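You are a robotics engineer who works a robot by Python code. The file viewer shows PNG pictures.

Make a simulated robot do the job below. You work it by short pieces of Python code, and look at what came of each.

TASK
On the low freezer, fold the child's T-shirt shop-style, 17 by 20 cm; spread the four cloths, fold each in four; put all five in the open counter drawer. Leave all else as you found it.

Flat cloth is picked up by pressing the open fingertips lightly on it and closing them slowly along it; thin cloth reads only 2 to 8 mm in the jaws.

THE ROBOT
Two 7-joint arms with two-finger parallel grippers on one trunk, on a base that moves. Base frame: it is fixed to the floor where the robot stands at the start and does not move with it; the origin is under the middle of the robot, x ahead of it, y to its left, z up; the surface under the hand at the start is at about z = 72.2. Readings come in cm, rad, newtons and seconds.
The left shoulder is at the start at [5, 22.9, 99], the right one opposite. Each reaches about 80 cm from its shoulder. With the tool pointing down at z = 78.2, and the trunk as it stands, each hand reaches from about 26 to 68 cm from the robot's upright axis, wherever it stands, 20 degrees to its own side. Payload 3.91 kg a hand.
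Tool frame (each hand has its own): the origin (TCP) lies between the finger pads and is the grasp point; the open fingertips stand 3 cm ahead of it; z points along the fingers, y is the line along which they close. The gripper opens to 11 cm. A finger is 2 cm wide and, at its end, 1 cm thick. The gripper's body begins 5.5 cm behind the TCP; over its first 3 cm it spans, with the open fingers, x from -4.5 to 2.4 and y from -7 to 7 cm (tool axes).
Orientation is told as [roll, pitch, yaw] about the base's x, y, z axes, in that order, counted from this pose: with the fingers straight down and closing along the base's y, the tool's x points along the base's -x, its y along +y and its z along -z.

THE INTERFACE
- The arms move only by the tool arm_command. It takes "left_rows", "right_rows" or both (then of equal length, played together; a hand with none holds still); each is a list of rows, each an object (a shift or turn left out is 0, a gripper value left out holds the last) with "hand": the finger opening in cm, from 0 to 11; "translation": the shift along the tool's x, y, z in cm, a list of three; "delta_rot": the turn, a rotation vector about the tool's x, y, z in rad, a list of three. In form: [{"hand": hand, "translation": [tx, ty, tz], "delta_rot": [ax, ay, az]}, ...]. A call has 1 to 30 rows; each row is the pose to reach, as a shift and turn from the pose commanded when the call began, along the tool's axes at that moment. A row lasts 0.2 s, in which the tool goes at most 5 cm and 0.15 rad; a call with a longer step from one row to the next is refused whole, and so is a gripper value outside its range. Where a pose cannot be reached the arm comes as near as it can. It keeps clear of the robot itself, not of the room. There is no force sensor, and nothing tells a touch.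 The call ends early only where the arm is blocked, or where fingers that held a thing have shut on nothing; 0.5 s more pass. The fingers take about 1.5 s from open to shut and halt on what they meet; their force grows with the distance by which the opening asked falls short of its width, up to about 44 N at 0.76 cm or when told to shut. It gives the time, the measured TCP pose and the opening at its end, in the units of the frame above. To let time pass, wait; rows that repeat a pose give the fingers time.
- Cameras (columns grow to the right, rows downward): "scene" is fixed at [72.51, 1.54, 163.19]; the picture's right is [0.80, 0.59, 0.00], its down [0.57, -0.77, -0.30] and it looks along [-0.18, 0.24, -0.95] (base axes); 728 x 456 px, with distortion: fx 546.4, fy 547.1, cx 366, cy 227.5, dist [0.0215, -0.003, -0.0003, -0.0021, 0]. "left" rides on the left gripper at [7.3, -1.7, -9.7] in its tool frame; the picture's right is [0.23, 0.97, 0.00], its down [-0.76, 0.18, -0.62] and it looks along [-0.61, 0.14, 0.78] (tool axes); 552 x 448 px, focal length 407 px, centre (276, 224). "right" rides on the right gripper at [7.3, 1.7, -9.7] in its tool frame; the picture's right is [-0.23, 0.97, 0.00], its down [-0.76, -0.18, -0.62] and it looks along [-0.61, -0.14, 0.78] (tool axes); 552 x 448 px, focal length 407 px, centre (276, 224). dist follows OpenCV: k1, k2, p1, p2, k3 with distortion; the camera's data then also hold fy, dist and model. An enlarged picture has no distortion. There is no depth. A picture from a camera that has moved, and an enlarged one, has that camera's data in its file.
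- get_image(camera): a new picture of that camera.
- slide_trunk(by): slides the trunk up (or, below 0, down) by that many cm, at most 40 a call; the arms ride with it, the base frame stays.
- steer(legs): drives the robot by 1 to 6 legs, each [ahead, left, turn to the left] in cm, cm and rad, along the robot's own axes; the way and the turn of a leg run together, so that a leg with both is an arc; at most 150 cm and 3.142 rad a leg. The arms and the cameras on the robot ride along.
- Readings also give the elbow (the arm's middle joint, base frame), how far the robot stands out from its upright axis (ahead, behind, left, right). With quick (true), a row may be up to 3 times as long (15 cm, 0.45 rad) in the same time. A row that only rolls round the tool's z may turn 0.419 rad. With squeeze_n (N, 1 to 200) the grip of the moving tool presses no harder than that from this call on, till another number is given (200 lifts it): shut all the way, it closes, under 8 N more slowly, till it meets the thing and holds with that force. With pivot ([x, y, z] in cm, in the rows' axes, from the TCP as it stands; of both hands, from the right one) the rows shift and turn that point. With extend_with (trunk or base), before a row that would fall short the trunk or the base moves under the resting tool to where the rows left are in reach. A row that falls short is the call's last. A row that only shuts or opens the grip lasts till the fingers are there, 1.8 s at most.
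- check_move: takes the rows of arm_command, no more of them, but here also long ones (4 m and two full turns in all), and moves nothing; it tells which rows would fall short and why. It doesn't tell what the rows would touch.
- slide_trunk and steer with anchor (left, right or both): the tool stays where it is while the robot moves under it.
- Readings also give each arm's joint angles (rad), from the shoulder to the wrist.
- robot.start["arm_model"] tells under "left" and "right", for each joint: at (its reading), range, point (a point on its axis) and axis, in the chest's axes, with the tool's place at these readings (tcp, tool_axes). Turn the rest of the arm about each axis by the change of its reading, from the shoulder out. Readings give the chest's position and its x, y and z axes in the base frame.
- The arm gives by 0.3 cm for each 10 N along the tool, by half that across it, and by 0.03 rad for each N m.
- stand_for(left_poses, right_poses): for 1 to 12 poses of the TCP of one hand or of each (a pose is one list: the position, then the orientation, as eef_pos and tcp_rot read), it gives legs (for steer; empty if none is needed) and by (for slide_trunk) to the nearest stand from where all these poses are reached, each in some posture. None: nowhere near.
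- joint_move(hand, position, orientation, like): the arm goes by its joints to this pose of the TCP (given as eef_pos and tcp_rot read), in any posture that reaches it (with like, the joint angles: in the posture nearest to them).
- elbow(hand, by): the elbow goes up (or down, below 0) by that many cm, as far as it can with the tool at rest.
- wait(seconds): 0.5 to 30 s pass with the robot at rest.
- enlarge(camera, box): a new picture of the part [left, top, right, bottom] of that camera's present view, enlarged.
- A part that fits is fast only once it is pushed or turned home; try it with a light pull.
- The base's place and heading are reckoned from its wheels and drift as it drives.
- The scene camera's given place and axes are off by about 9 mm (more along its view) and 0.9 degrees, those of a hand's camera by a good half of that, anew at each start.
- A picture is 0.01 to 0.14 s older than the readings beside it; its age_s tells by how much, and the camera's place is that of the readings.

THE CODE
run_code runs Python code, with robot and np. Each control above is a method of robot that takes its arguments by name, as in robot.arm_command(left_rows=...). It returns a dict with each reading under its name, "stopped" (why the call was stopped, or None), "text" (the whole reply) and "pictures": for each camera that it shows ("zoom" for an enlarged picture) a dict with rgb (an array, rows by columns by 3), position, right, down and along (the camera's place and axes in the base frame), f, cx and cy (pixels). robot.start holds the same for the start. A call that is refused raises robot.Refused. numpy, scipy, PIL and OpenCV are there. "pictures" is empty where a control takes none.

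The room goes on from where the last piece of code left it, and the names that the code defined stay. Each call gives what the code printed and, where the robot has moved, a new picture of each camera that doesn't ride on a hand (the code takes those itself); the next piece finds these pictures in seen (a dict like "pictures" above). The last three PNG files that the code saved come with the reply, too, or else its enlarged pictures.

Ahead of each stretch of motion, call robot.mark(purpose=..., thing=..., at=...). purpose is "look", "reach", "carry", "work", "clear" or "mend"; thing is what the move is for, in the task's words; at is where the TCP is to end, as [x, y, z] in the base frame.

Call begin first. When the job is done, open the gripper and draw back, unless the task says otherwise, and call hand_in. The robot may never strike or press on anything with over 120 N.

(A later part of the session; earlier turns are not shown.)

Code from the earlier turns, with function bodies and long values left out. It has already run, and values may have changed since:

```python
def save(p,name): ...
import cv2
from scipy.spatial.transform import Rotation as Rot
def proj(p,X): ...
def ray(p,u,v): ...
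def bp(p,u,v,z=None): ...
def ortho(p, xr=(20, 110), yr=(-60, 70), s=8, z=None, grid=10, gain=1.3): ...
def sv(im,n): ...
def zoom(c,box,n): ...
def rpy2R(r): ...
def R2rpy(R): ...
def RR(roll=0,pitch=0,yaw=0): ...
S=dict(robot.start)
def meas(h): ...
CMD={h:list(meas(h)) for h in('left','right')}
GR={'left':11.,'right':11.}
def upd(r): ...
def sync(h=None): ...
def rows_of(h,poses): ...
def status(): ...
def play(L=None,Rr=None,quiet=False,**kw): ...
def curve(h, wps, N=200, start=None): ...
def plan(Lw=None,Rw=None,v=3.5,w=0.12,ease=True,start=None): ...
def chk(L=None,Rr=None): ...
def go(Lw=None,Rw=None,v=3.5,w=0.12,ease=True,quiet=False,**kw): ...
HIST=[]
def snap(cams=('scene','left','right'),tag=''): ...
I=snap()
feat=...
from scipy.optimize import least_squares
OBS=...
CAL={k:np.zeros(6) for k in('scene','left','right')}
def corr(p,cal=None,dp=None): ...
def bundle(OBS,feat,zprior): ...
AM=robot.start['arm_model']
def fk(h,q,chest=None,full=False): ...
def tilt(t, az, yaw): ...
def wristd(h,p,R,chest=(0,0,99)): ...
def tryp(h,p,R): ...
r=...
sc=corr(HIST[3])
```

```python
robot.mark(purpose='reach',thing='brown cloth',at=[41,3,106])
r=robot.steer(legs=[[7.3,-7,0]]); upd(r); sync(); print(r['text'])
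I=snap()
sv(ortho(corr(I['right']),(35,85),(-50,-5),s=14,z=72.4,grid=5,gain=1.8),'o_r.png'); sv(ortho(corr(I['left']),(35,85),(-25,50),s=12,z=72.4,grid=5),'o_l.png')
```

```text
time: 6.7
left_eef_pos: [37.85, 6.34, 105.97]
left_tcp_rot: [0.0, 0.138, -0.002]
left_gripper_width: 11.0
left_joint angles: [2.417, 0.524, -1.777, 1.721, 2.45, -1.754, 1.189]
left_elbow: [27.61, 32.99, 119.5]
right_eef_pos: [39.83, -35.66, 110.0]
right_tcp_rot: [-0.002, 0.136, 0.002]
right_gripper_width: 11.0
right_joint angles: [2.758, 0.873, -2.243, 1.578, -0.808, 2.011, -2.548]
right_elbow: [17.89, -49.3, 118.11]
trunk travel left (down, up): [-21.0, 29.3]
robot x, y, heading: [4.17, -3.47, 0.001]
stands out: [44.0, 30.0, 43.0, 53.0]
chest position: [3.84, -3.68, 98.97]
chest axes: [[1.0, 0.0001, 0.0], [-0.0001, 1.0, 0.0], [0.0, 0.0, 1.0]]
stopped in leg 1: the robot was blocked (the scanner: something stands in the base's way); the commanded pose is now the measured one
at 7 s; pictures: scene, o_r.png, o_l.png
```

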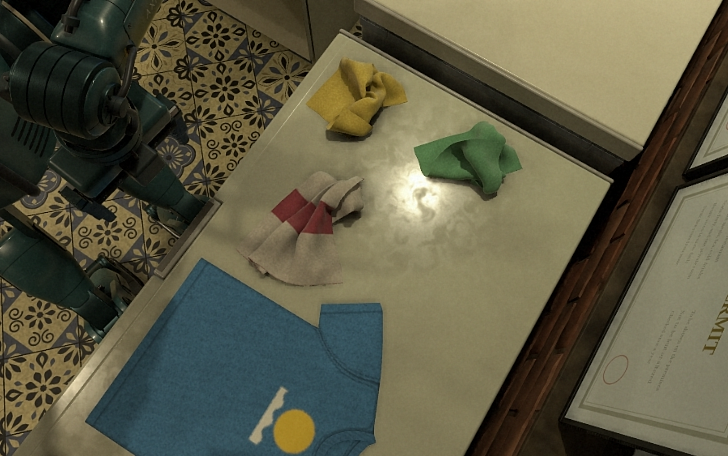

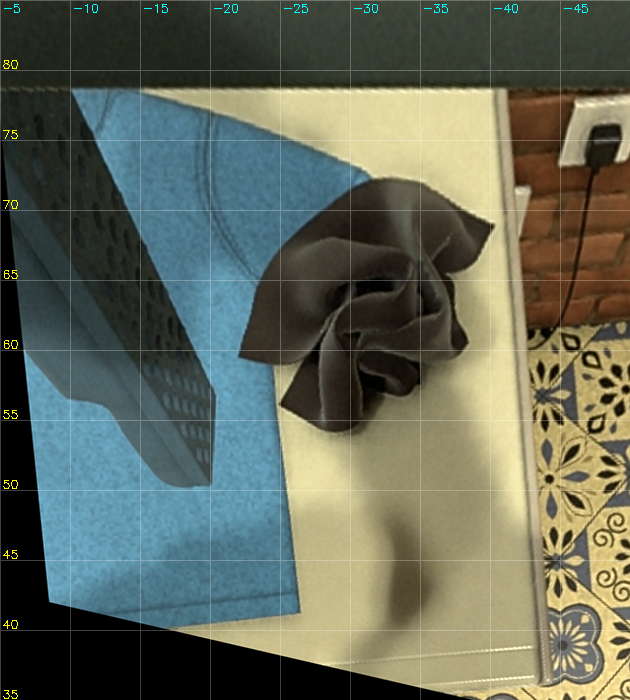

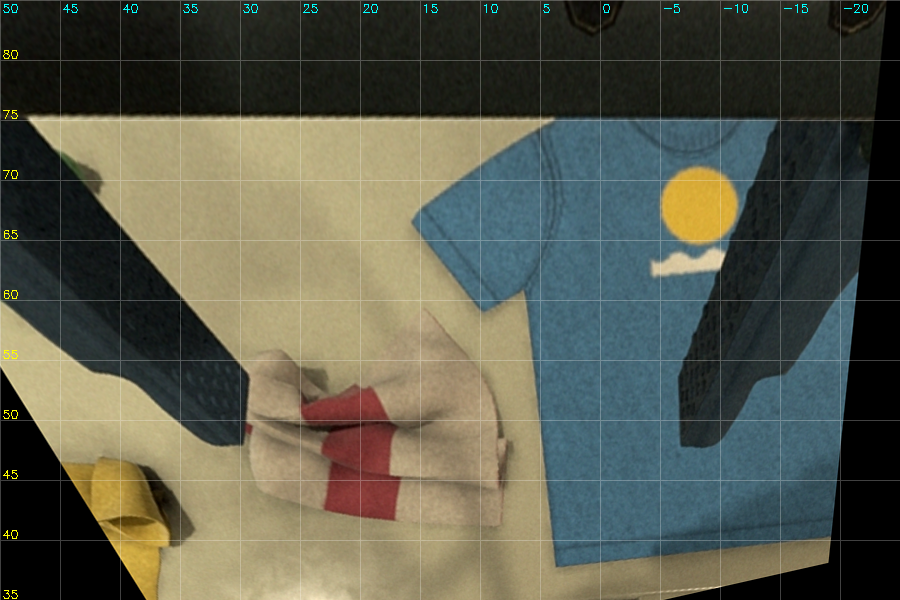

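```python
ch=S['chest position']
for h,p,R in [('left',(55,-29,76),tilt(30,-50,-50)),('left',(55,-29,76),tilt(38,-55,-55)),('left',(55,-29,76),tilt(45,-55,-55)),('left',(55,-29,105),tilt(55,-55,-55)),('left',(74.5,1.2,75),tilt(30,6,6)),('left',(74.5,1.2,75),tilt(35,6,6)),('right',(66,25,85),tilt(65,45,45)),('right',(66,25,105),tilt(75,45,45))]:
    print(h,p,round(wristd(h,p,R,ch),1),tryp(h,p,R))
# stereo of the brown heap
def tri(obs):
    A=np.zeros((3,3));b=np.zeros(3);Ls=[]
    for p,u,v in obs:
        d=ray(p,u,v); M=np.eye(3)-np.outer(d,d); A+=M; b+=M@p['position']; Ls.append((M,p['position']))
    X=np.linalg.solve(A,b); return X,[round(float(np.linalg.norm(M@(X-c))),2) for M,c in Ls]
def ez(c,box,n=None,gain=1.4):
    p=dict(robot.enlarge(camera=c,box=[int(b) for b in box])['pictures']['zoom']); p['cam']=c
    if n: sv(np.clip(p['rgb']*float(gain),0,255).astype(np.uint8),n)
    return p
def ezw(c,X,rad,n=None,gain=1.4,I_=None):
    p=corr((I_ or I)[c]); uv=proj(p,X); d=(np.array(X)-p['position'])@p['along']; r=rad*p['f']/d
    H,W=p['rgb'].shape[:2]
    return ez(c,[max(0,uv[0]-r),max(0,uv[1]-r),min(W,uv[0]+r),min(H,uv[1]+r)],n,gain)
zb=ezw('right',[62,-30,73],13,'z1.png',2.2)
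```

```text
left (55, -29, 76) 57.6 every row is in reach
left (55, -29, 76) 55.8 every row is in reach
left (55, -29, 76) 54.4 every row is in reach
left (55, -29, 105) 54.1 every row is in reach
left (74.5, 1.2, 75) 59.8 every row is in reach
left (74.5, 1.2, 75) 58.7 every row is in reach
right (66, 25, 85) 60.1 right hand would fall short: row 1 (row 1: joint 2 at its end (1 is at the shoulder); short by 0.9 cm and 0.017 rad; no clear posture reaches the last pose from here; it does with the base 10.0 cm ahead and 0.0 to the left; with extend_with the robot looks for a place from which the rows are in reach)
right (66, 25, 105) 59.7 right hand would fall short: row 1 (row 1: joint 2 at its end (1 is at the shoulder); short by 0.3 cm and 0.0 rad; the last pose is in reach with the trunk moved by 5.0 cm; with extend_with the robot looks for a place from which the rows are in reach)
at 7 s; pictures: scene, z1.png
```

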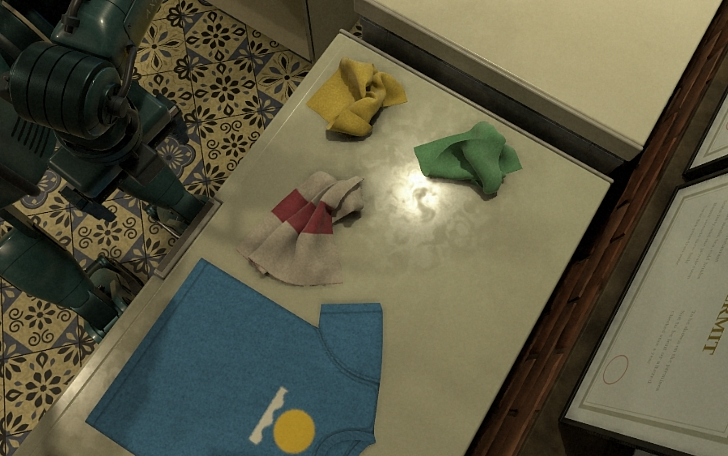

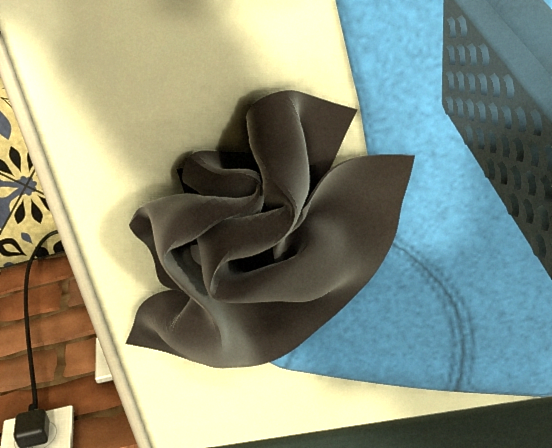

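```python
Rb=tilt(30,-42,-42)
pg=np.array([56,-29.3,76.]); pre=pg-9*Rb[:,2]
L,Rr=plan([(pre,Rb,5.5)],[((33,-44,104),RR(0,0,20))])
print(chk(L,Rr))
robot.mark(purpose='reach',thing='brown cloth',at=list(pg))
play(L,Rr)
I=snap()
sv(np.clip(I['left']['rgb']*1.8,0,255).astype(np.uint8),'l.png'); sv(np.clip(I['right']['rgb']*1.8,0,255).astype(np.uint8),'r.png')
```

```text
right hand would fall short: row 9, 10, 11, 12, 13, 14 (row 9: joint 1, 6 at its end (1 is at the shoulder); short by 0.5 cm and 0.017 rad; another posture of the arm reaches the last pose; with extend_with the robot looks for a place from which the rows are in reach)
  left pos [ 47.63 -15.24  91.31] rpy [ -3.3 -17.3 -26.9] w 7.36 err [-5.03 11.05  7.52] aerr 0.331 elb [35.71, 17.01, 114.39]
  right pos [ 35.57 -40.87 106.19] rpy [ 0.4  2.9 12.7] w 11.0 err [2.57 3.13 2.19] aerr 0.137 elb [12.79, -54.29, 112.49]
  t 9.0 chest [3.84, -3.67, 98.94] base [4.17, -3.47, 0.001]
at 9 s; pictures: scene, l.png, r.png
```

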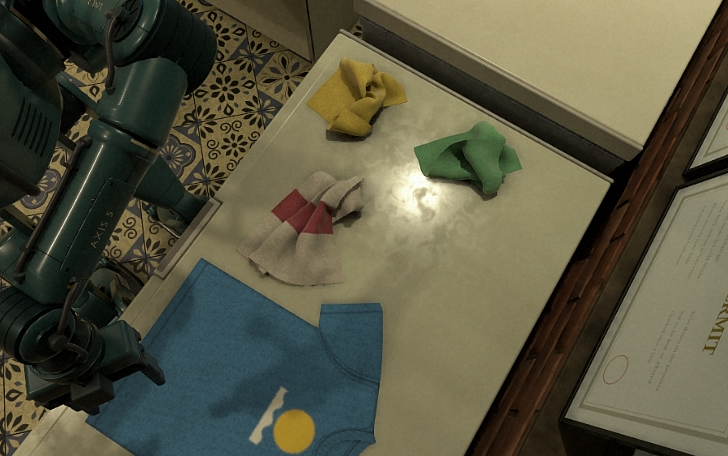

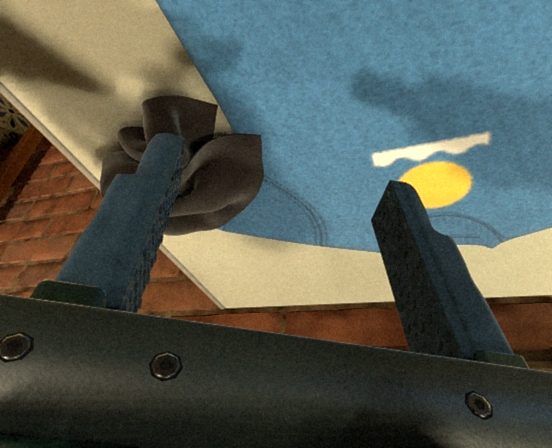

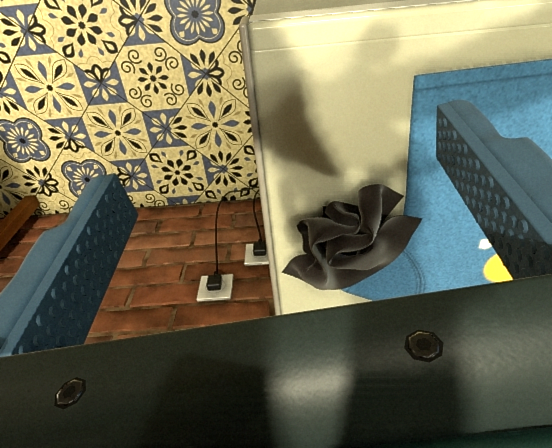

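```python
print(LAST['text'][-400:])
sync(); GR['left']=S['left_gripper_width']
def play(L=None,Rr=None,quiet=False,check=True,**kw):
    n=len(L) if L else len(Rr)
    if check:
        t=chk(L,Rr)
        if 'every row is in reach' not in t: raise RuntimeError(t)
    for i in range(0,n,30):
        a={}
        if L: a['left_rows']=rows_of('left',L[i:i+30])
        if Rr: a['right_rows']=rows_of('right',Rr[i:i+30])
        r=robot.arm_command(**a,**kw); upd(r); globals()['LAST']=r
        for h,T in(('left',L),('right',Rr)):
            if T:
                q=T[i:i+30]; CMD[h]=[q[-1][0].copy(),q[-1][1].copy()]
                gs=[g for _,_,g in q if g is not None]
                if gs: GR[h]=gs[-1]
        tail=r['text'].split('chest axes')[-1].split('\n',1)
        tail=tail[1].strip() if len(tail)>1 else ''
        if tail: print('NOTE:',tail)
        if r['stopped'] or 'short' in tail:
            print('STOPPED',r['stopped']); status(); sync(); raise RuntimeError('stopped')
    if not quiet: status()
    return r
zl=ezw('left',[58,-29,73],8,'z1.png',2.2)
zr=ezw('right',[58,-29,73],8,'z2.png',2.2)
```

```text
r); short by 0.5 cm and 0.017 rad)
left joints allow a turn about the tool's z of: [4.014, -2.443]
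right joints allow a turn about the tool's z of: [5.76, -0.175]
trunk travel left (down, up): [-21.0, 29.3]
robot x, y, heading: [4.17, -3.47, 0.001]
stands out: [47.0, 30.0, 30.0, 58.0]
chest position: [3.84, -3.67, 98.94]
chest axes: [[1.0, 0.0002, -0.0001], [-0.0002, 1.0, 0.0], [0.0001, 0.0, 1.0]]
at 9 s; pictures: z1.png, z2.png
```

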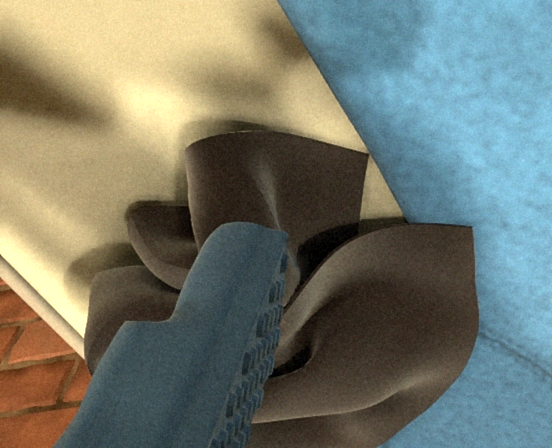

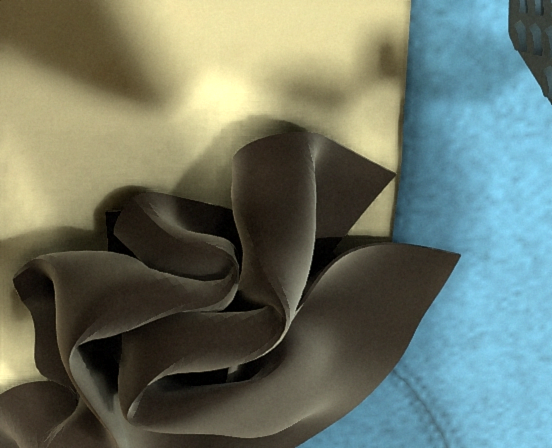

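```python
a,b=corr(zl),corr(zr)
for n,(ul,ur) in dict(c1=((369,153),(396,174)),c2=((472,227),(461,254)),rtop=((245,131),(310,132)),rL=((186,146),(233,158))).items():
    X,e=tri([(a,*ul),(b,*ur)]); print(n,np.round(X,2),e)
print(LAST['text'])
```

```text
c1 [ 56.29 -24.9   72.14] [0.09, 0.09]
c2 [ 59.45 -22.12  72.73] [0.04, 0.04]
rtop [ 54.24 -28.36  72.77] [0.04, 0.04]
rL [ 54.93 -30.93  72.64] [0.39, 0.39]
time: 9.0
left_eef_pos: [47.63, -15.24, 91.31]
left_tcp_rot: [-0.057, -0.302, -0.469]
left_gripper_width: 7.36
left_joint angles: [2.112, -0.01, -1.847, 1.503, 1.923, -1.141, 0.967]
left_elbow: [35.71, 17.01, 114.39]
right_eef_pos: [35.57, -40.87, 106.19]
right_tcp_rot: [0.007, 0.051, 0.222]
right_gripper_width: 11.0
right_joint angles: [2.96, 1.147, -2.363, 1.817, -0.951, 2.012, -2.777]
right_elbow: [12.79, -54.29, 112.49]
right hand out of reach, approached as far as the arm can: row 9 (row 9: joint 1, 6 at its end (1 is at the shoulder); short by 0.5 cm and 0.017 rad)
left joints allow a turn about the tool's z of: [4.014, -2.443]
right joints allow a turn about the tool's z of: [5.76, -0.175]
trunk travel left (down, up): [-21.0, 29.3]
robot x, y, heading: [4.17, -3.47, 0.001]
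stands out: [47.0, 30.0, 30.0, 58.0]
chest position: [3.84, -3.67, 98.94]
chest axes: [[1.0, 0.0002, -0.0001], [-0.0002, 1.0, 0.0], [0.0001, 0.0, 1.0]]
at 9 s; pictures: none, as the robot has not moved
```

```python
def drawtips(p,w,n,sc=2):
    q=corr(p); t,R=p['tcp']; im=cv2.resize(np.clip(p['rgb']*1.8,0,255).astype(np.uint8),None,fx=sc,fy=sc,interpolation=cv2.INTER_CUBIC)
    for s in(-1,1):
        pts=[(-1,s*w/2,0),(-1,s*w/2,3),(1,s*w/2,3),(1,s*w/2,0)]
        uv=(proj(q,[t+R@np.array(x) for x in pts])+.5)*sc-.5
        cv2.polylines(im,[np.round(uv).astype(np.int32)],False,(255,0,0),1)
    sv(im,n)
drawtips(I['left'],7.36,'l.png'); drawtips(I['right'],11,'r.png')
```

```text
at 9 s; pictures: l.png, r.png
```

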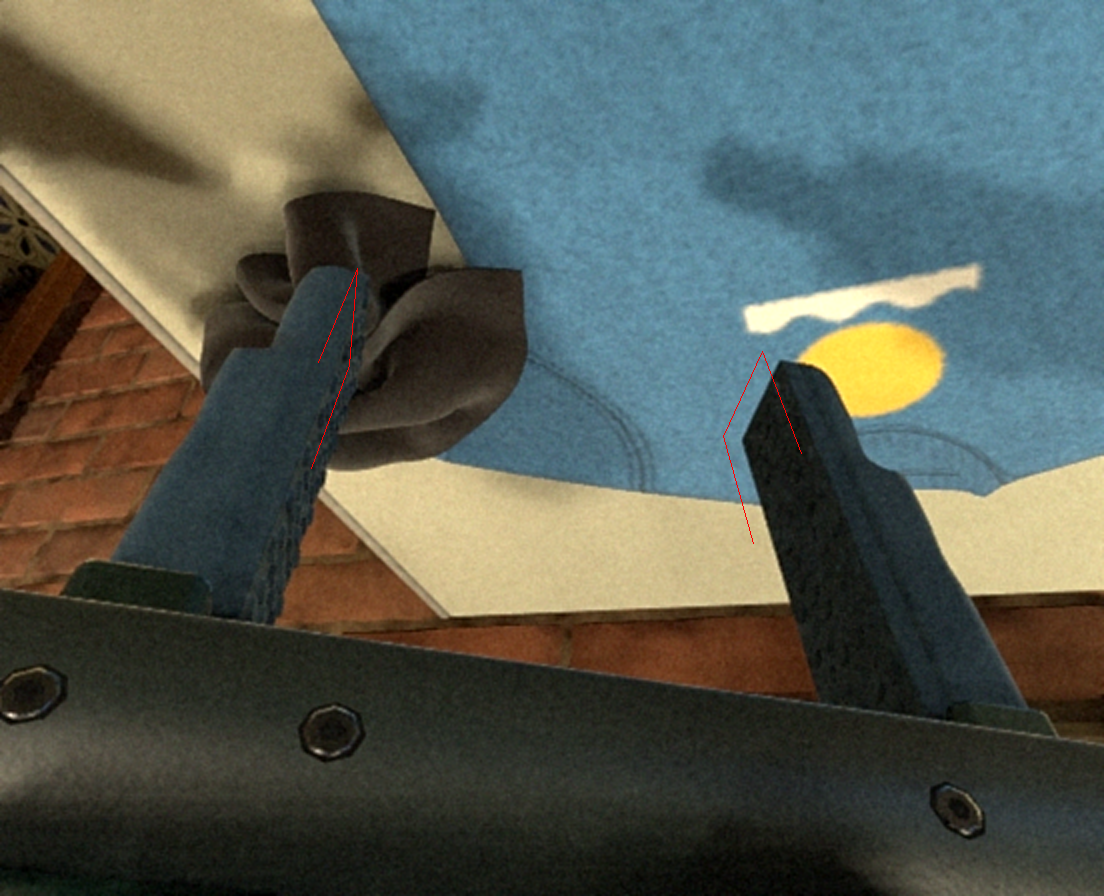

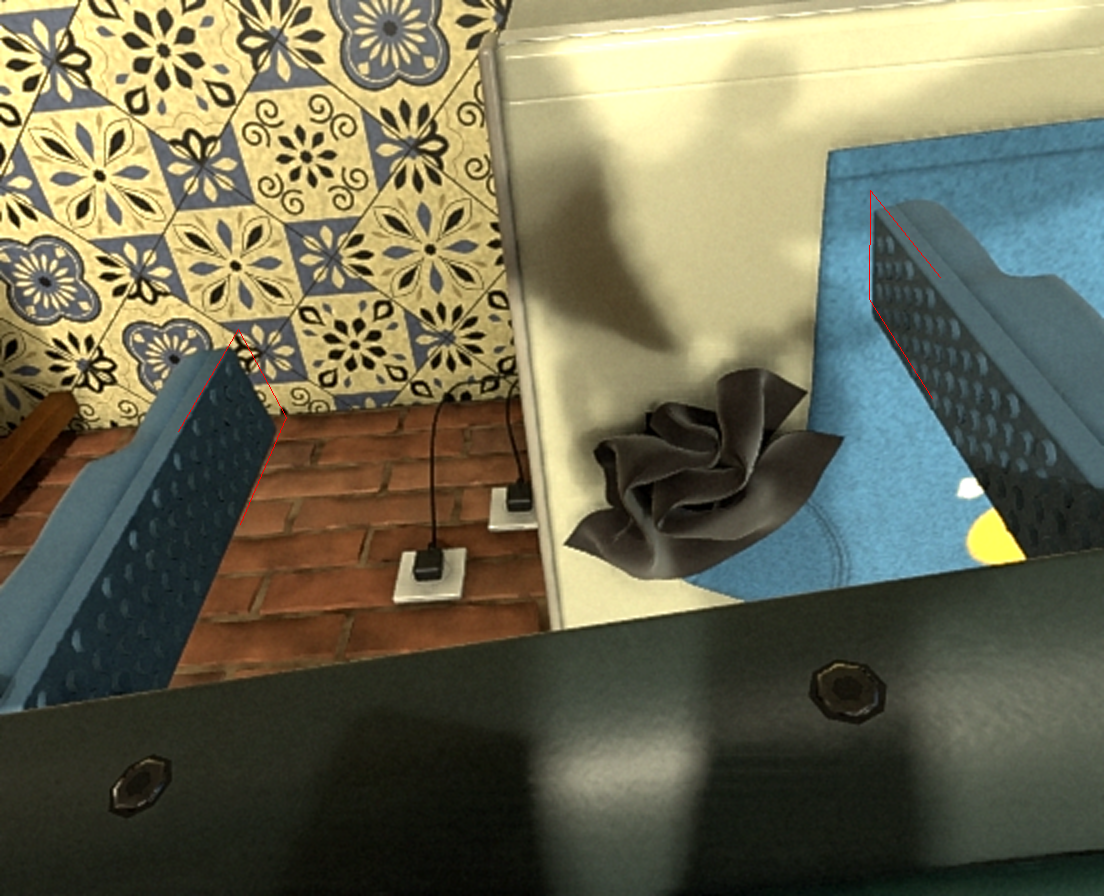

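```python
iL=[i for i,p in enumerate(HIST) if p is I['left']][0]; iR=[i for i,p in enumerate(HIST) if p is I['right']][0]
FOBS=[(iL,7.36,1,-1,183.8,138.3),(iL,7.36,1,1,388.8,180.8),(iL,7.36,-1,1,371.3,219.8),
(1,11,1,-1,130,127),(1,11,-1,-1,129,177),(1,11,1,1,436,190),(1,11,-1,1,415,228),
(iR,11,1,-1,114.3,174.3),(iR,11,-1,-1,137.8,213.8),(iR,11,1,1,437.3,104.8),(iR,11,-1,1,436.8,157.8)]
OBS2=OBS+[(iL,'c1',216.5,104.5),(iL,'c2',261,134.5),(iR,'c1',403.3,196),(iR,'c2',421.5,218),(iR,'hemR',414.5,75),(iL,'barR1',371.8,153),(iL,'barL1',489.5,131.5)]
feat.update(c1=(56.3,-24.9),c2=(59.5,-22.1))
def bundle(OBS,feat,zprior,FOBS):
    names=list(feat); ims=sorted({o[0] for o in OBS if HIST[o[0]]['cam']!='scene'})
    def unpack(x):
        cal={k:x[6*i:6*i+6] for i,k in enumerate(('scene','left','right'))}
        F={n:x[19+3*i:22+3*i] for i,n in enumerate(names)}; o=19+3*len(names)
        D={m:x[o+3*i:o+3*i+3] for i,m in enumerate(ims)}
        return cal,x[18],F,D,x[-3:]
    def res(x):
        cal,zt,F,D,g=unpack(x); r=[]
        Q={m:corr(HIST[m],cal,D.get(m)) for m in {o[0] for o in OBS}}
        for m,n,u,v in OBS: r+=list((proj(Q[m],F[n])-[u,v])/.7)
        for m,w,sx,sy,u,v in FOBS:
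            t,R=HIST[m]['tcp']; r+=list((proj(corr(HIST[m],cal),t+R@np.array([sx*(1+g[0]),sy*(w/2+g[1]),3+g[2]]))-[u,v])/1.)
        r+=list(g/[.05,.05,.1])
        for k,(a,b) in dict(scene=(.6,.6),left=(.3,.35),right=(.3,.35)).items(): r+=list(cal[k][:3]/a)+list(cal[k][3:]/np.radians(b))
        r.append((zt-72.2)/.3)
        for n in names:
            dz,s=zprior.get(n,(.25,.08)); r.append((F[n][2]-zt-dz)/s)
        for m in ims: r+=list(D[m]/.2)
        return np.array(r)
    x0=np.r_[np.zeros(18),72.2,np.concatenate([[*feat[n][:2],72.5] for n in names]),np.zeros(3*len(ims)+3)]
    s=least_squares(res,x0,loss='soft_l1'); print('rms px',np.sqrt(np.mean(s.fun[:2*len(OBS)]**2))*.7, np.round(s.fun[2*len(OBS):2*len(OBS)+2*len(FOBS)],1))
    return unpack(s.x)
cal,zt,F,D,g=bundle(OBS2,feat,{'str1':(.3,.3),'yel1':(.3,.3),'grn1':(.3,.3),'c1':(.2,.2),'c2':(.5,.3)},FOBS)
for k in cal: print(k,np.round(cal[k][:3],2),np.round(np.degrees(cal[k][3:]),2))
print(zt,g); 
for n in F: print(n,np.round(F[n],2))
print({k:np.round(v,2) for k,v in D.items()})
CAL.update({k:v.copy() for k,v in cal.items()})
```

```text
rms px 0.24910117763036707 [ 0.7  0.   1.2 -0.6 -0.3  0.5 -0.5  0.5 -0.  -1.8 -0.2 -0.  -1.1  0.7
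  0.2 -0.3  0.1  1.4  0.   0.1 -0.2 -1.2]
scene [0.33 0.21 0.53] [-0.56  0.37 -0.77]
left [-0.32 -0.42 -0.31] [0.33 0.17 0.14]
right [ 0.16 -0.1   0.33] [-0.22 -0.08 -0.03]
72.10779870554757 [-0.05511198  0.03645545 -0.06260932]
hemL [37.75  3.49 72.35]
hemR [ 41.13 -26.54  72.36]
armL [60.81  6.15 72.35]
slvLo [58.89  9.54 72.4 ]
slvUp [66.5  15.52 72.35]
barL1 [62.05 -4.45 72.32]
barR1 [ 62.92 -13.47  72.39]
str1 [41.49  8.02 72.7 ]
yel1 [33.34 36.82 72.23]
grn1 [54.46 41.84 72.42]
c1 [ 55.92 -25.1   72.25]
c2 [ 59.19 -22.28  72.61]
{1: array([-0.06, -0.04, -0.02]), 2: array([ 0.37, -0.18,  0.15]), 4: array([-0.02,  0.11,  0.05]), 5: array([ 0.01, -0.05,  0.02]), 10: array([-0.07,  0.09, -0.02]), 11: array([-0.07,  0.03, -0.06])}
at 9 s; pictures: none, as the robot has not moved
```

```python
ZT=72.1
def tipoff(R):
    # from TCP to the middle of the lowest fingertip edges
    s=-np.tanh(R[2,0]*12)
    o=R@np.array([.95*s,0,2.95]); o[2]=2.95*R[2,2]-.95*abs(R[2,0]); return o
def tcp_at(x,y,z,R): return np.array([x,y,z])-tipoff(R)
Rb=tilt(30,-35,-35)
pg=tcp_at(55.6,-28.4,ZT+.1,Rb)
go([(pg+[-1,1,5],Rb,5.),(pg+[0,0,1],Rb,5.)],v=3,quiet=True) if False else None
L,_=plan([(pg+[-1.5,1.5,5],Rb,5.),(pg+[0,0,.8],Rb,5.)],v=3)
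L+=[(pg+[0,0,.3],Rb,None),(pg,Rb,None)]
play(L)
I=snap(('left','right'))
sv(np.clip(I['left']['rgb']*1.8,0,255).astype(np.uint8),'l.png'); ezw('right',[56,-28,73],8,'z2.png',2)
```

```text
left pos [ 54.99 -28.04  75.66] rpy [  0.2 -30.4 -35.4] w 4.91 err [-0.08 -0.01  0.43] aerr 0.009 elb [36.48, 5.1, 97.01]
  right pos [ 35.52 -40.85 106.23] rpy [ 0.4  2.9 12.7] w 11.0 err [-0.05  0.02  0.04] aerr 0.000 elb [12.81, -54.2, 112.49]
  t 11.6 chest [3.81, -3.66, 98.9] base [4.17, -3.47, 0.001]
at 12 s; pictures: scene, l.png, z2.png
```

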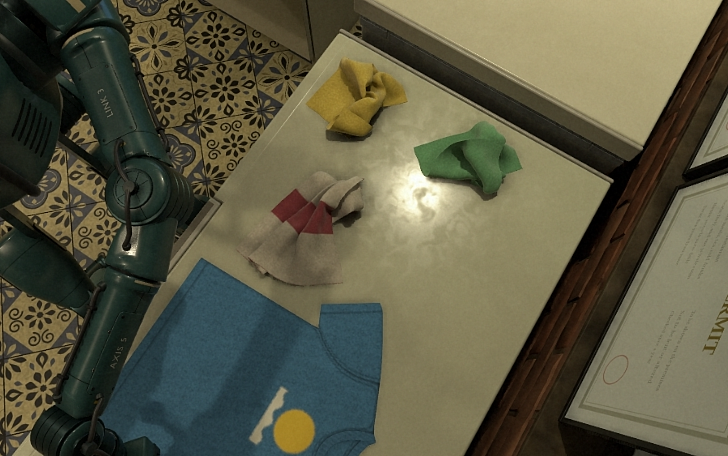

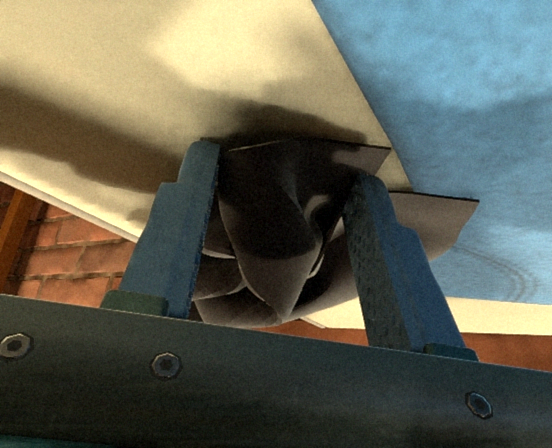

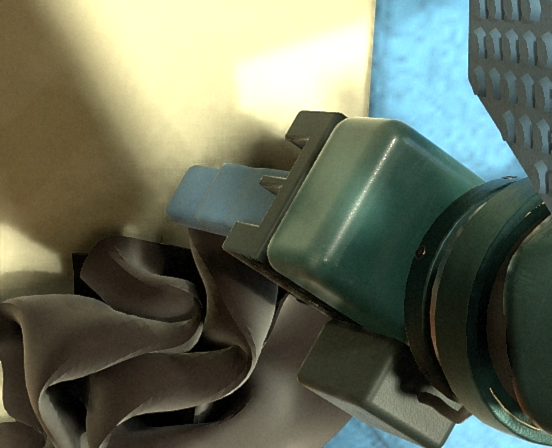

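```python
def close_rows(h,dz=0,step=.7,to=0,hold=2):
    p,R=CMD[h]; w=GR[h]; n=int(np.ceil((w-to)/step))
    return [(p+[0,0,dz],R,max(to,w-(w-to)*(i+1)/n)) for i in range(n)]+[(p+[0,0,dz],R,to)]*hold
play(close_rows('left',dz=.25))
robot.mark(purpose='carry',thing='brown cloth',at=[66,28,80])
p=CMD['left'][0]
go([(p+[-.5,0,10],Rb)],v=2.5)
I=snap(('left','right'))
sv(np.clip(I['left']['rgb']*1.8,0,255).astype(np.uint8),'l.png'); sv(np.clip(I['right']['rgb']*1.6,0,255).astype(np.uint8),'r.png')
```

```text
left pos [ 55.   -28.03  75.68] rpy [  0.1 -30.4 -34.9] w 0.31 err [-0.07 -0.    0.2 ] aerr 0.008 elb [36.48, 5.1, 97.01]
  right pos [ 35.55 -40.86 106.21] rpy [ 0.4  2.9 12.7] w 11.0 err [-0.02  0.01  0.02] aerr 0.000 elb [12.81, -54.2, 112.49]
  t 14.9 chest [3.83, -3.67, 98.89] base [4.17, -3.47, 0.001]
  left pos [ 54.49 -28.    85.55] rpy [  0.  -30.1 -34.9] w 0.31 err [-0.08  0.03  0.07] aerr 0.002 elb [36.7, 5.79, 101.81]
  right pos [ 35.57 -40.87 106.2 ] rpy [ 0.4  2.9 12.7] w 11.0 err [0.   0.   0.01] aerr 0.000 elb [12.81, -54.2, 112.49]
  t 16.5 chest [3.85, -3.68, 98.89] base [4.17, -3.47, 0.001]
at 17 s; pictures: scene, l.png, r.png
```

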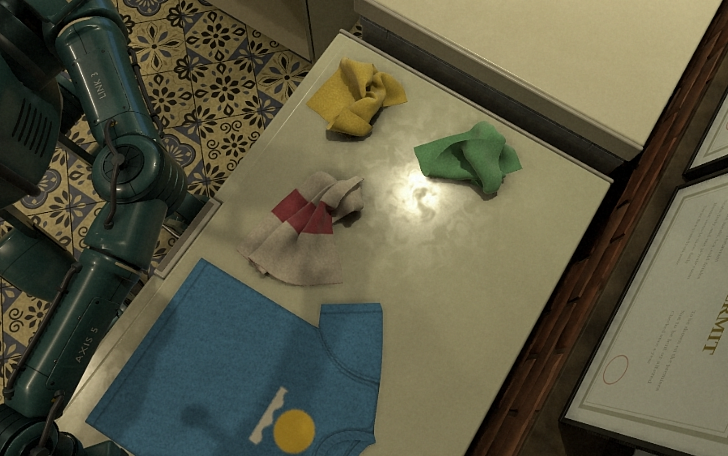

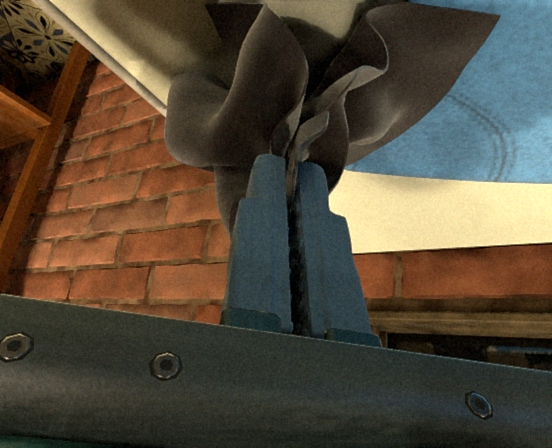

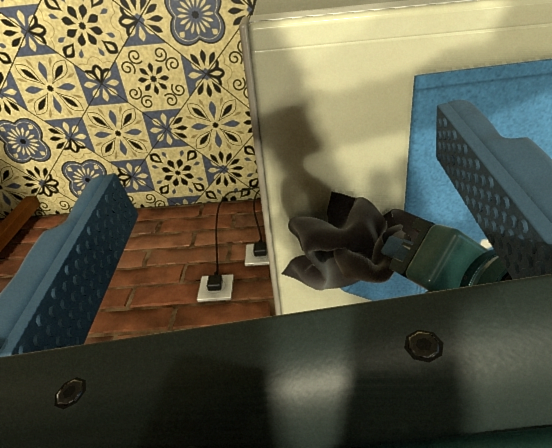

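```python
go([((57,-26,106),tilt(48,-35,-35)),((64,0,111),tilt(50,-10,-10)),((72,26,110),tilt(50,10,10))],v=3.5)
I=snap()
ezw('scene',[72,26,90],30,'z1.png',1.5); sv(np.clip(I['right']['rgb']*1.6,0,255).astype(np.uint8),'r.png'); sv(np.clip(I['left']['rgb']*1.6,0,255).astype(np.uint8),'l.png')
```

```text
left pos [ 72.01  26.1  109.98] rpy [ -0.1 -49.9  10.1] w 0.29 err [ 0.01  0.1  -0.02] aerr 0.002 elb [32.9, 35.5, 110.01]
  right pos [ 35.6  -40.84 106.19] rpy [ 0.4  2.9 12.7] w 11.0 err [0.03 0.03 0.  ] aerr 0.000 elb [12.8, -54.3, 112.61]
  t 21.6 chest [3.86, -3.68, 99.02] base [4.17, -3.47, 0.001]
at 22 s; pictures: scene, z1.png, r.png, l.png
```

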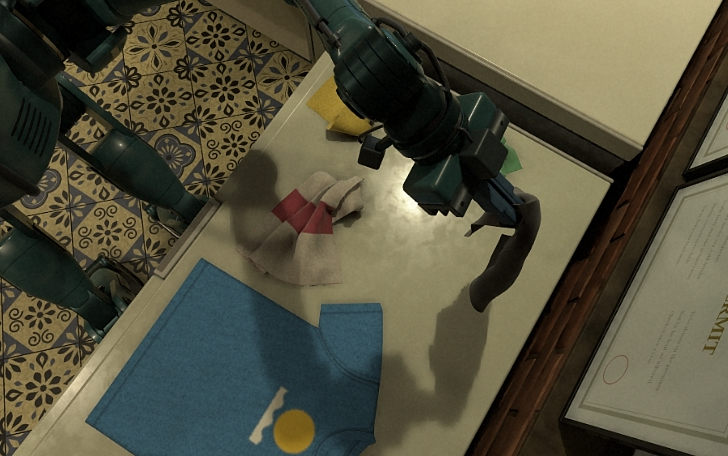

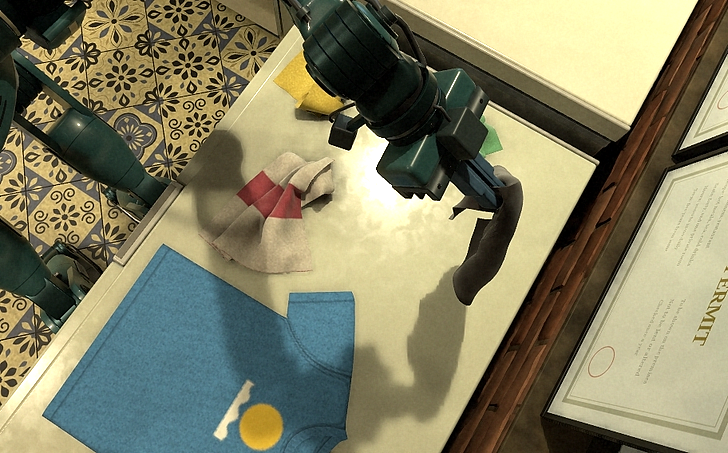

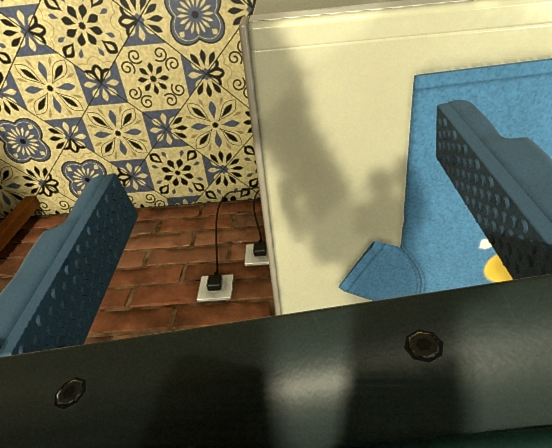

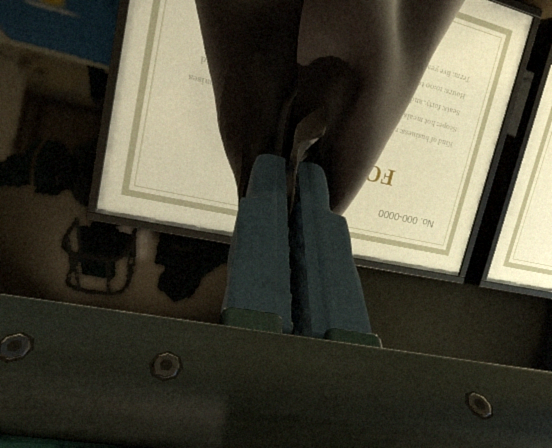

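```python
go([((77,25,102),tilt(52,10,5)),((74,27,91),tilt(42,10,-5)),((67,29.5,81),tilt(30,0,-15)),((59,32,76.3),tilt(20,-20,-20))],v=3)
robot.mark(purpose='clear',thing='brown cloth',at=[56,30,86])
p,R=CMD['left']
L=[(p,R,2.),(p,R,3.5)]
L2,_=plan([(p+[-1,0,4],R,4.),((62,12,88),tilt(28,6,6),4.)],start={'left':(p,R,3.5)})
play(L+L2)
I=snap()
sv(ortho(corr(I['scene']),(25,95),(-50,62),s=9,z=72.3),'o_s.png'); sv(ortho(corr(I['right']),(35,85),(-50,-5),s=14,z=72.3,grid=5,gain=1.4),'o_r.png'); sv(np.clip(I['left']['rgb']*1.4,0,255).astype(np.uint8),'l.png')
```

```text
left pos [58.95 31.98 76.35] rpy [ -0.1 -20.  -20.1] w 0.29 err [-0.05 -0.02  0.05] aerr 0.003 elb [25.3, 45.49, 98.5]
  right pos [ 35.59 -40.85 106.19] rpy [ 0.4  2.9 12.7] w 11.0 err [0.02 0.02 0.  ] aerr 0.000 elb [12.81, -54.21, 112.61]
  t 29.6 chest [3.85, -3.69, 98.99] base [4.17, -3.47, 0.001]
  left pos [61.94 12.03 87.99] rpy [  0.2 -27.9   5.9] w 4.0 err [-0.06  0.03 -0.01] aerr 0.003 elb [35.11, 35.09, 103.92]
  right pos [ 35.6  -40.84 106.18] rpy [ 0.4  2.9 12.7] w 11.0 err [ 0.03  0.03 -0.01] aerr 0.000 elb [12.82, -54.31, 112.58]
  t 33.1 chest [3.84, -3.68, 99.1] base [4.16, -3.47, 0.001]
at 33 s; pictures: scene, o_s.png, o_r.png, l.png
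```

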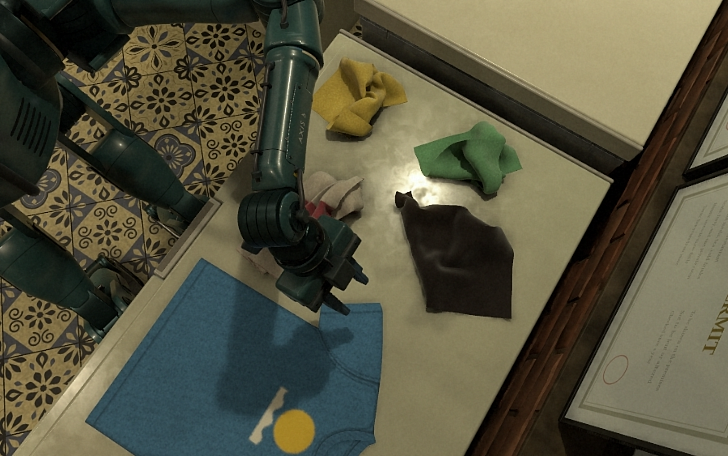

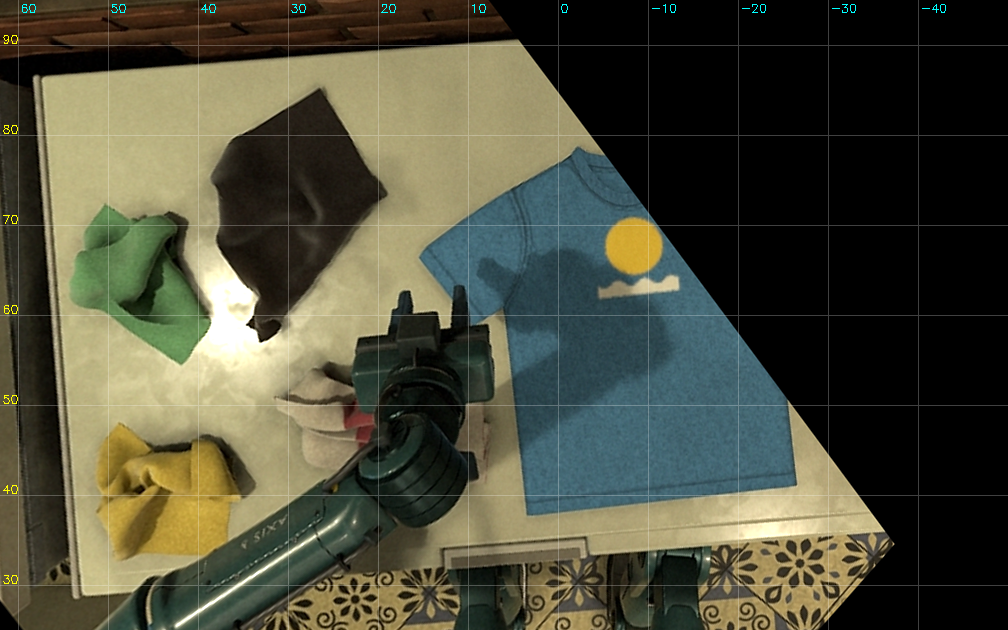

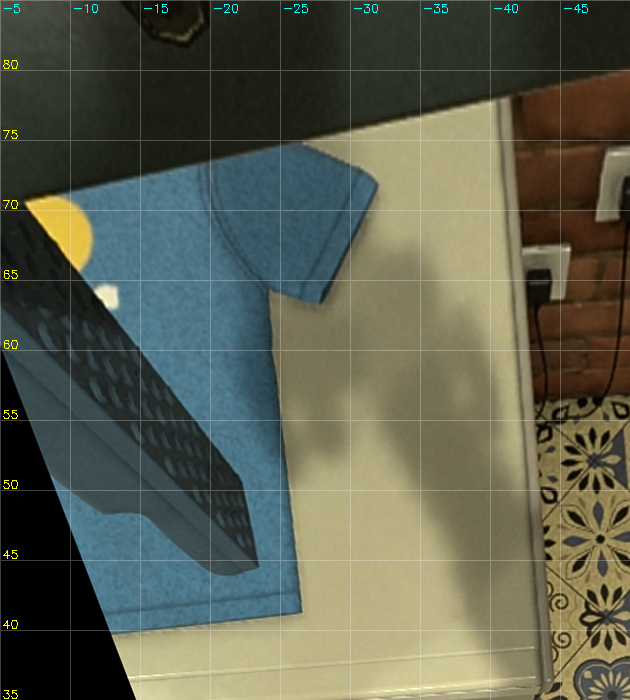

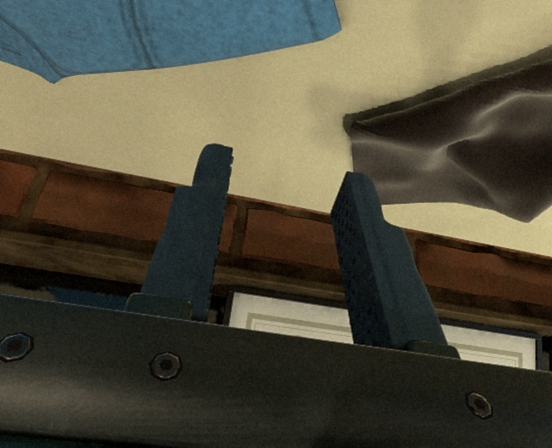

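```python
C0=np.array([39.44,-11.52]); th=np.radians(6.42); av=np.array([np.cos(th),np.sin(th)]); lv=np.array([-av[1],av[0]])
def sh(a,l): return C0+a*av+l*lv
gL=sh(36.0,8.6); gR=sh(1.4,8.6); print(gL,gR)
RL=tilt(29,6.4,6.4); RRt=RR(0,0,6.4)
robot.mark(purpose='reach',thing="child's T-shirt",at=[*gR,75.2])
try:
    r=robot.joint_move(hand='right',position=[float(gR[0]),float(gR[1])-2,85.],orientation=[0,0,float(th)],like=[1.8,0.3,-1.5,1.6,1.8,-1.7,1.1]); upd(r); sync('right'); print(r['text'])
except robot.Refused as e: print('refused',e)
```

```text
[74.25262613  1.05143833] [39.86960451 -2.8173889 ]
time: 39.4
left_eef_pos: [61.94, 12.01, 87.98]
left_tcp_rot: [0.003, -0.487, 0.101]
left_gripper_width: 4.0
left_joint angles: [1.759, 0.602, -1.653, 1.6, 1.286, -1.375, 1.134]
left_elbow: [35.1, 35.11, 103.8]
right_eef_pos: [39.83, -4.81, 84.98]
right_tcp_rot: [0.0, -0.005, 0.112]
right_gripper_width: 11.0
right_joint angles: [1.7, 0.333, -1.539, 1.927, 1.707, -1.595, 1.485]
right_elbow: [38.5, -34.82, 102.91]
trunk travel left (down, up): [-21.0, 29.3]
robot x, y, heading: [4.17, -3.47, 0.001]
stands out: [60.0, 30.0, 45.0, 36.0]
chest position: [3.85, -3.69, 99.01]
chest axes: [[1.0, 0.0001, 0.0], [-0.0001, 1.0, 0.0], [0.0, 0.0, 1.0]]
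at 39 s; pictures: scene
```

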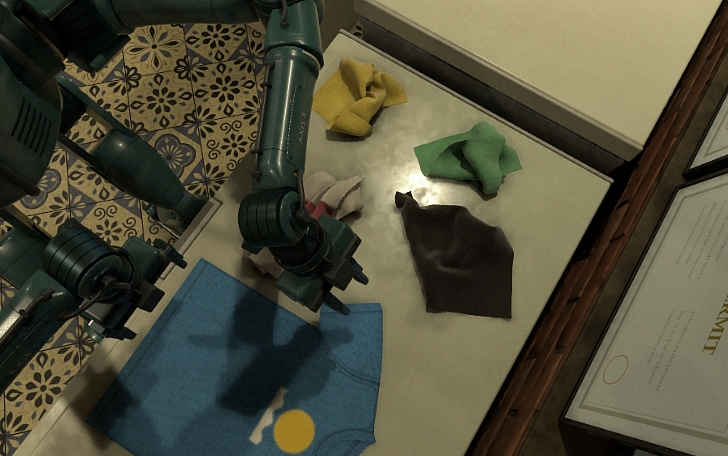

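```python
def bar(x,y,z,phi,lean,D=34.6,tL=29):
    u=np.array([np.cos(np.radians(phi)),np.sin(np.radians(phi)),0]); Q=Rot.from_rotvec(-np.radians(lean)*u).as_matrix()
    M=np.array([x,y,z]); RL_=Q@tilt(tL,phi,phi); RR_=Q@RR(0,0,phi)
    return (M+D/2*u-RL_@np.array([.95,0,2.95]),RL_),(M-D/2*u-RR_@np.array([0,0,2.95]),RR_)
seq=[(57.06,-.88,72.4,6.4,0),(56,-3,82,8,0),(52,-8,95,25,5),(46,-13,104,55,15),(39,-16,104.5,88,25),(36.3,-16,103,94,25),(50,-15.5,88,94,18),(63,-15,74.5,94,15),(67.3,-14.7,72.9,94,15)]
W=[bar(*s) for s in seq]
def chkw(Lw=None,Rw=None):
    a={}
    if Lw: a['left_rows']=rows_of('left',[(np.array(w[0],float),w[1],None) for w in Lw])
    if Rw: a['right_rows']=rows_of('right',[(np.array(w[0],float),w[1],None) for w in Rw])
    return robot.check_move(**a)['text']
print(chkw([w[0] for w in W],[w[1] for w in W]))
I=snap(); sv(ortho(corr(I['right']),(30,65),(-25,20),s=16,z=72.3,grid=5),'o_r.png')
```

```text
left hand would fall short: row 6 (row 6: the arm would meet the robot's body; short by 1.8 cm and 0.035 rad; another posture of the arm reaches the last pose; with extend_with the robot looks for a place from which the rows are in reach)
at 39 s; pictures: scene, o_r.png
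```

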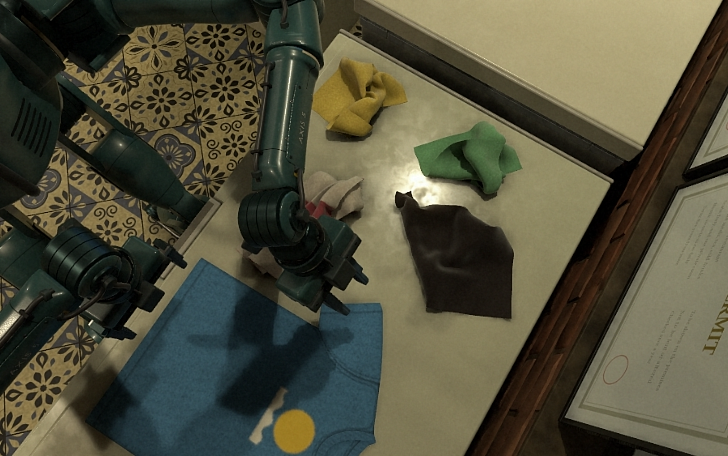

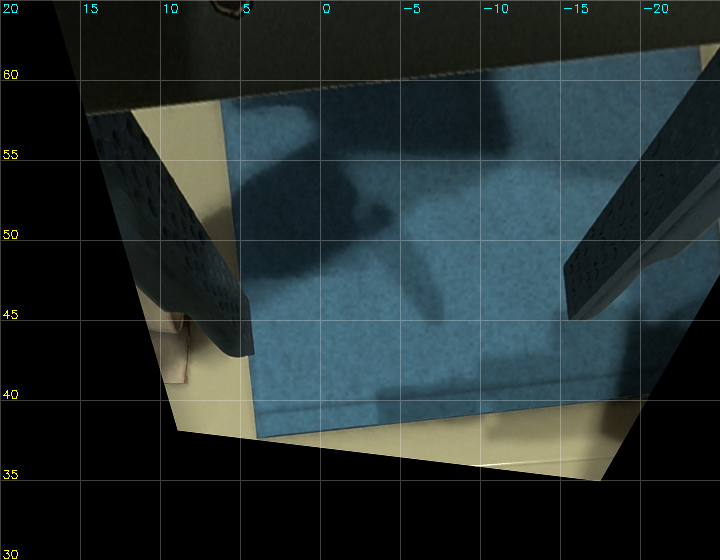

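```python
for lean,x in [(15,36.3),(8,36.3),(0,36.3),(10,35)]:
    seq=[(57.06,-.88,72.4,6.4,0),(56,-3,82,8,0),(52,-8,95,25,5),(46,-13,104,55,10),(39,-16,104.5,88,lean),(x,-16,103,94,lean),(50,-15.5,88,94,12),(63,-15,74.5,94,14),(67.3,-14.7,72.9,94,15)]
    W=[bar(*s) for s in seq]
    print(lean,x,chkw([w[0] for w in W],[w[1] for w in W]))
```

```text
15 36.3 every row is in reach
8 36.3 every row is in reach
0 36.3 every row is in reach
10 35 every row is in reach
at 39 s; pictures: scene
```

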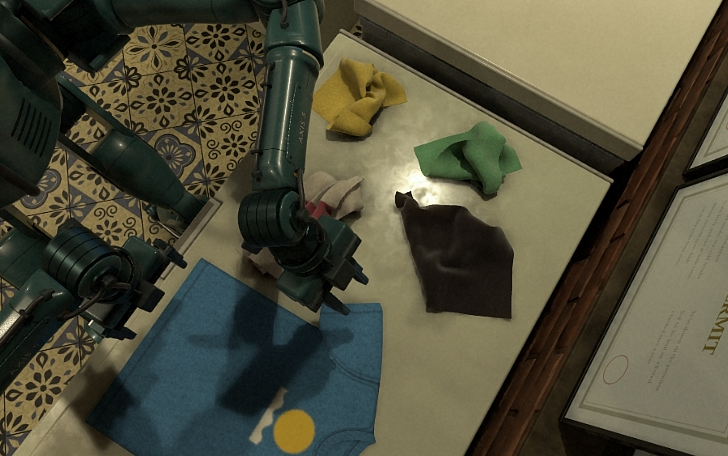

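```python
def down_rows(pg,R): return [(pg+[0,0,.35],R,None),(pg,R,None)]
pL=tcp_at(*gL,72.55,RL); pR=tcp_at(gR[0],gR[1]+.4,72.45,RRt)
L,Rr=plan([(pL+[-1.5,1.5,5],RL,4),(pL+[0,0,.9],RL,4)],[(pR+[0,-.3,4],RRt,4.5),(pR+[0,0,.9],RRt,4)],v=3)
play(L+down_rows(pL,RL),Rr+down_rows(pR,RRt))
I=snap()
def hv(n='h.png',g=1.6): sv(np.clip(np.hstack([I['left']['rgb'],I['right']['rgb']])*g,0,255).astype(np.uint8),n)
hv()
```

```text
left pos [73.6   0.97 75.76] rpy [ -0.  -29.    6.5] w 4.0 err [-0.06 -0.01  0.17] aerr 0.002 elb [39.68, 16.52, 96.22]
  right pos [39.83 -2.44 75.59] rpy [0.1 0.2 6.3] w 3.78 err [-0.04 -0.02  0.19] aerr 0.004 elb [39.38, -32.29, 98.1]
  t 41.8 chest [3.81, -3.7, 98.83] base [4.17, -3.47, 0.001]
at 42 s; pictures: scene, h.png
```

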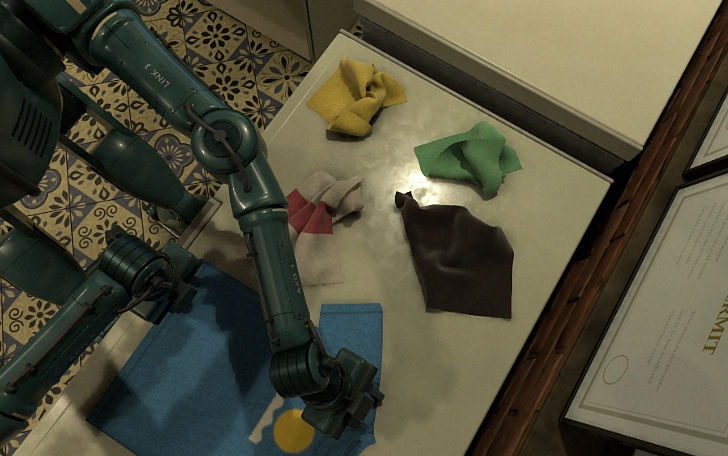

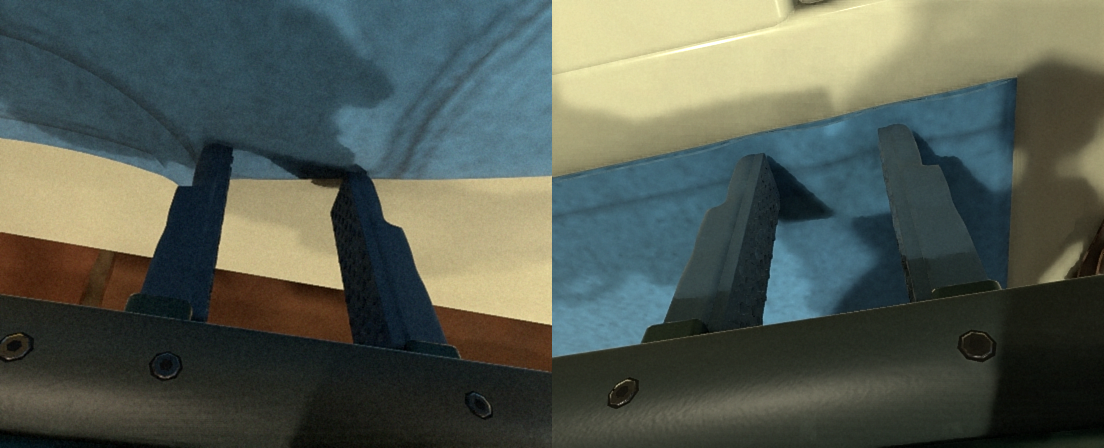

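```python
ez('right',[330,50,480,170],'z0.png',1.8)
play(close_rows('left',step=.5),close_rows('right',step=.5))
I=snap(); hv(); ez('right',[180,60,400,240],'z1.png',1.8)
```

```text
left pos [73.62  0.92 75.77] rpy [ -0.1 -29.2   6.4] w 0.31 err [-0.04 -0.06  0.18] aerr 0.004 elb [39.68, 16.52, 96.22]
  right pos [39.88 -2.42 75.59] rpy [0.2 0.3 6.4] w 0.31 err [ 0.01 -0.    0.19] aerr 0.006 elb [39.38, -32.29, 98.1]
  t 45.6 chest [3.81, -3.71, 98.82] base [4.17, -3.47, 0.001]
at 46 s; pictures: scene, z0.png, h.png, z1.png
```

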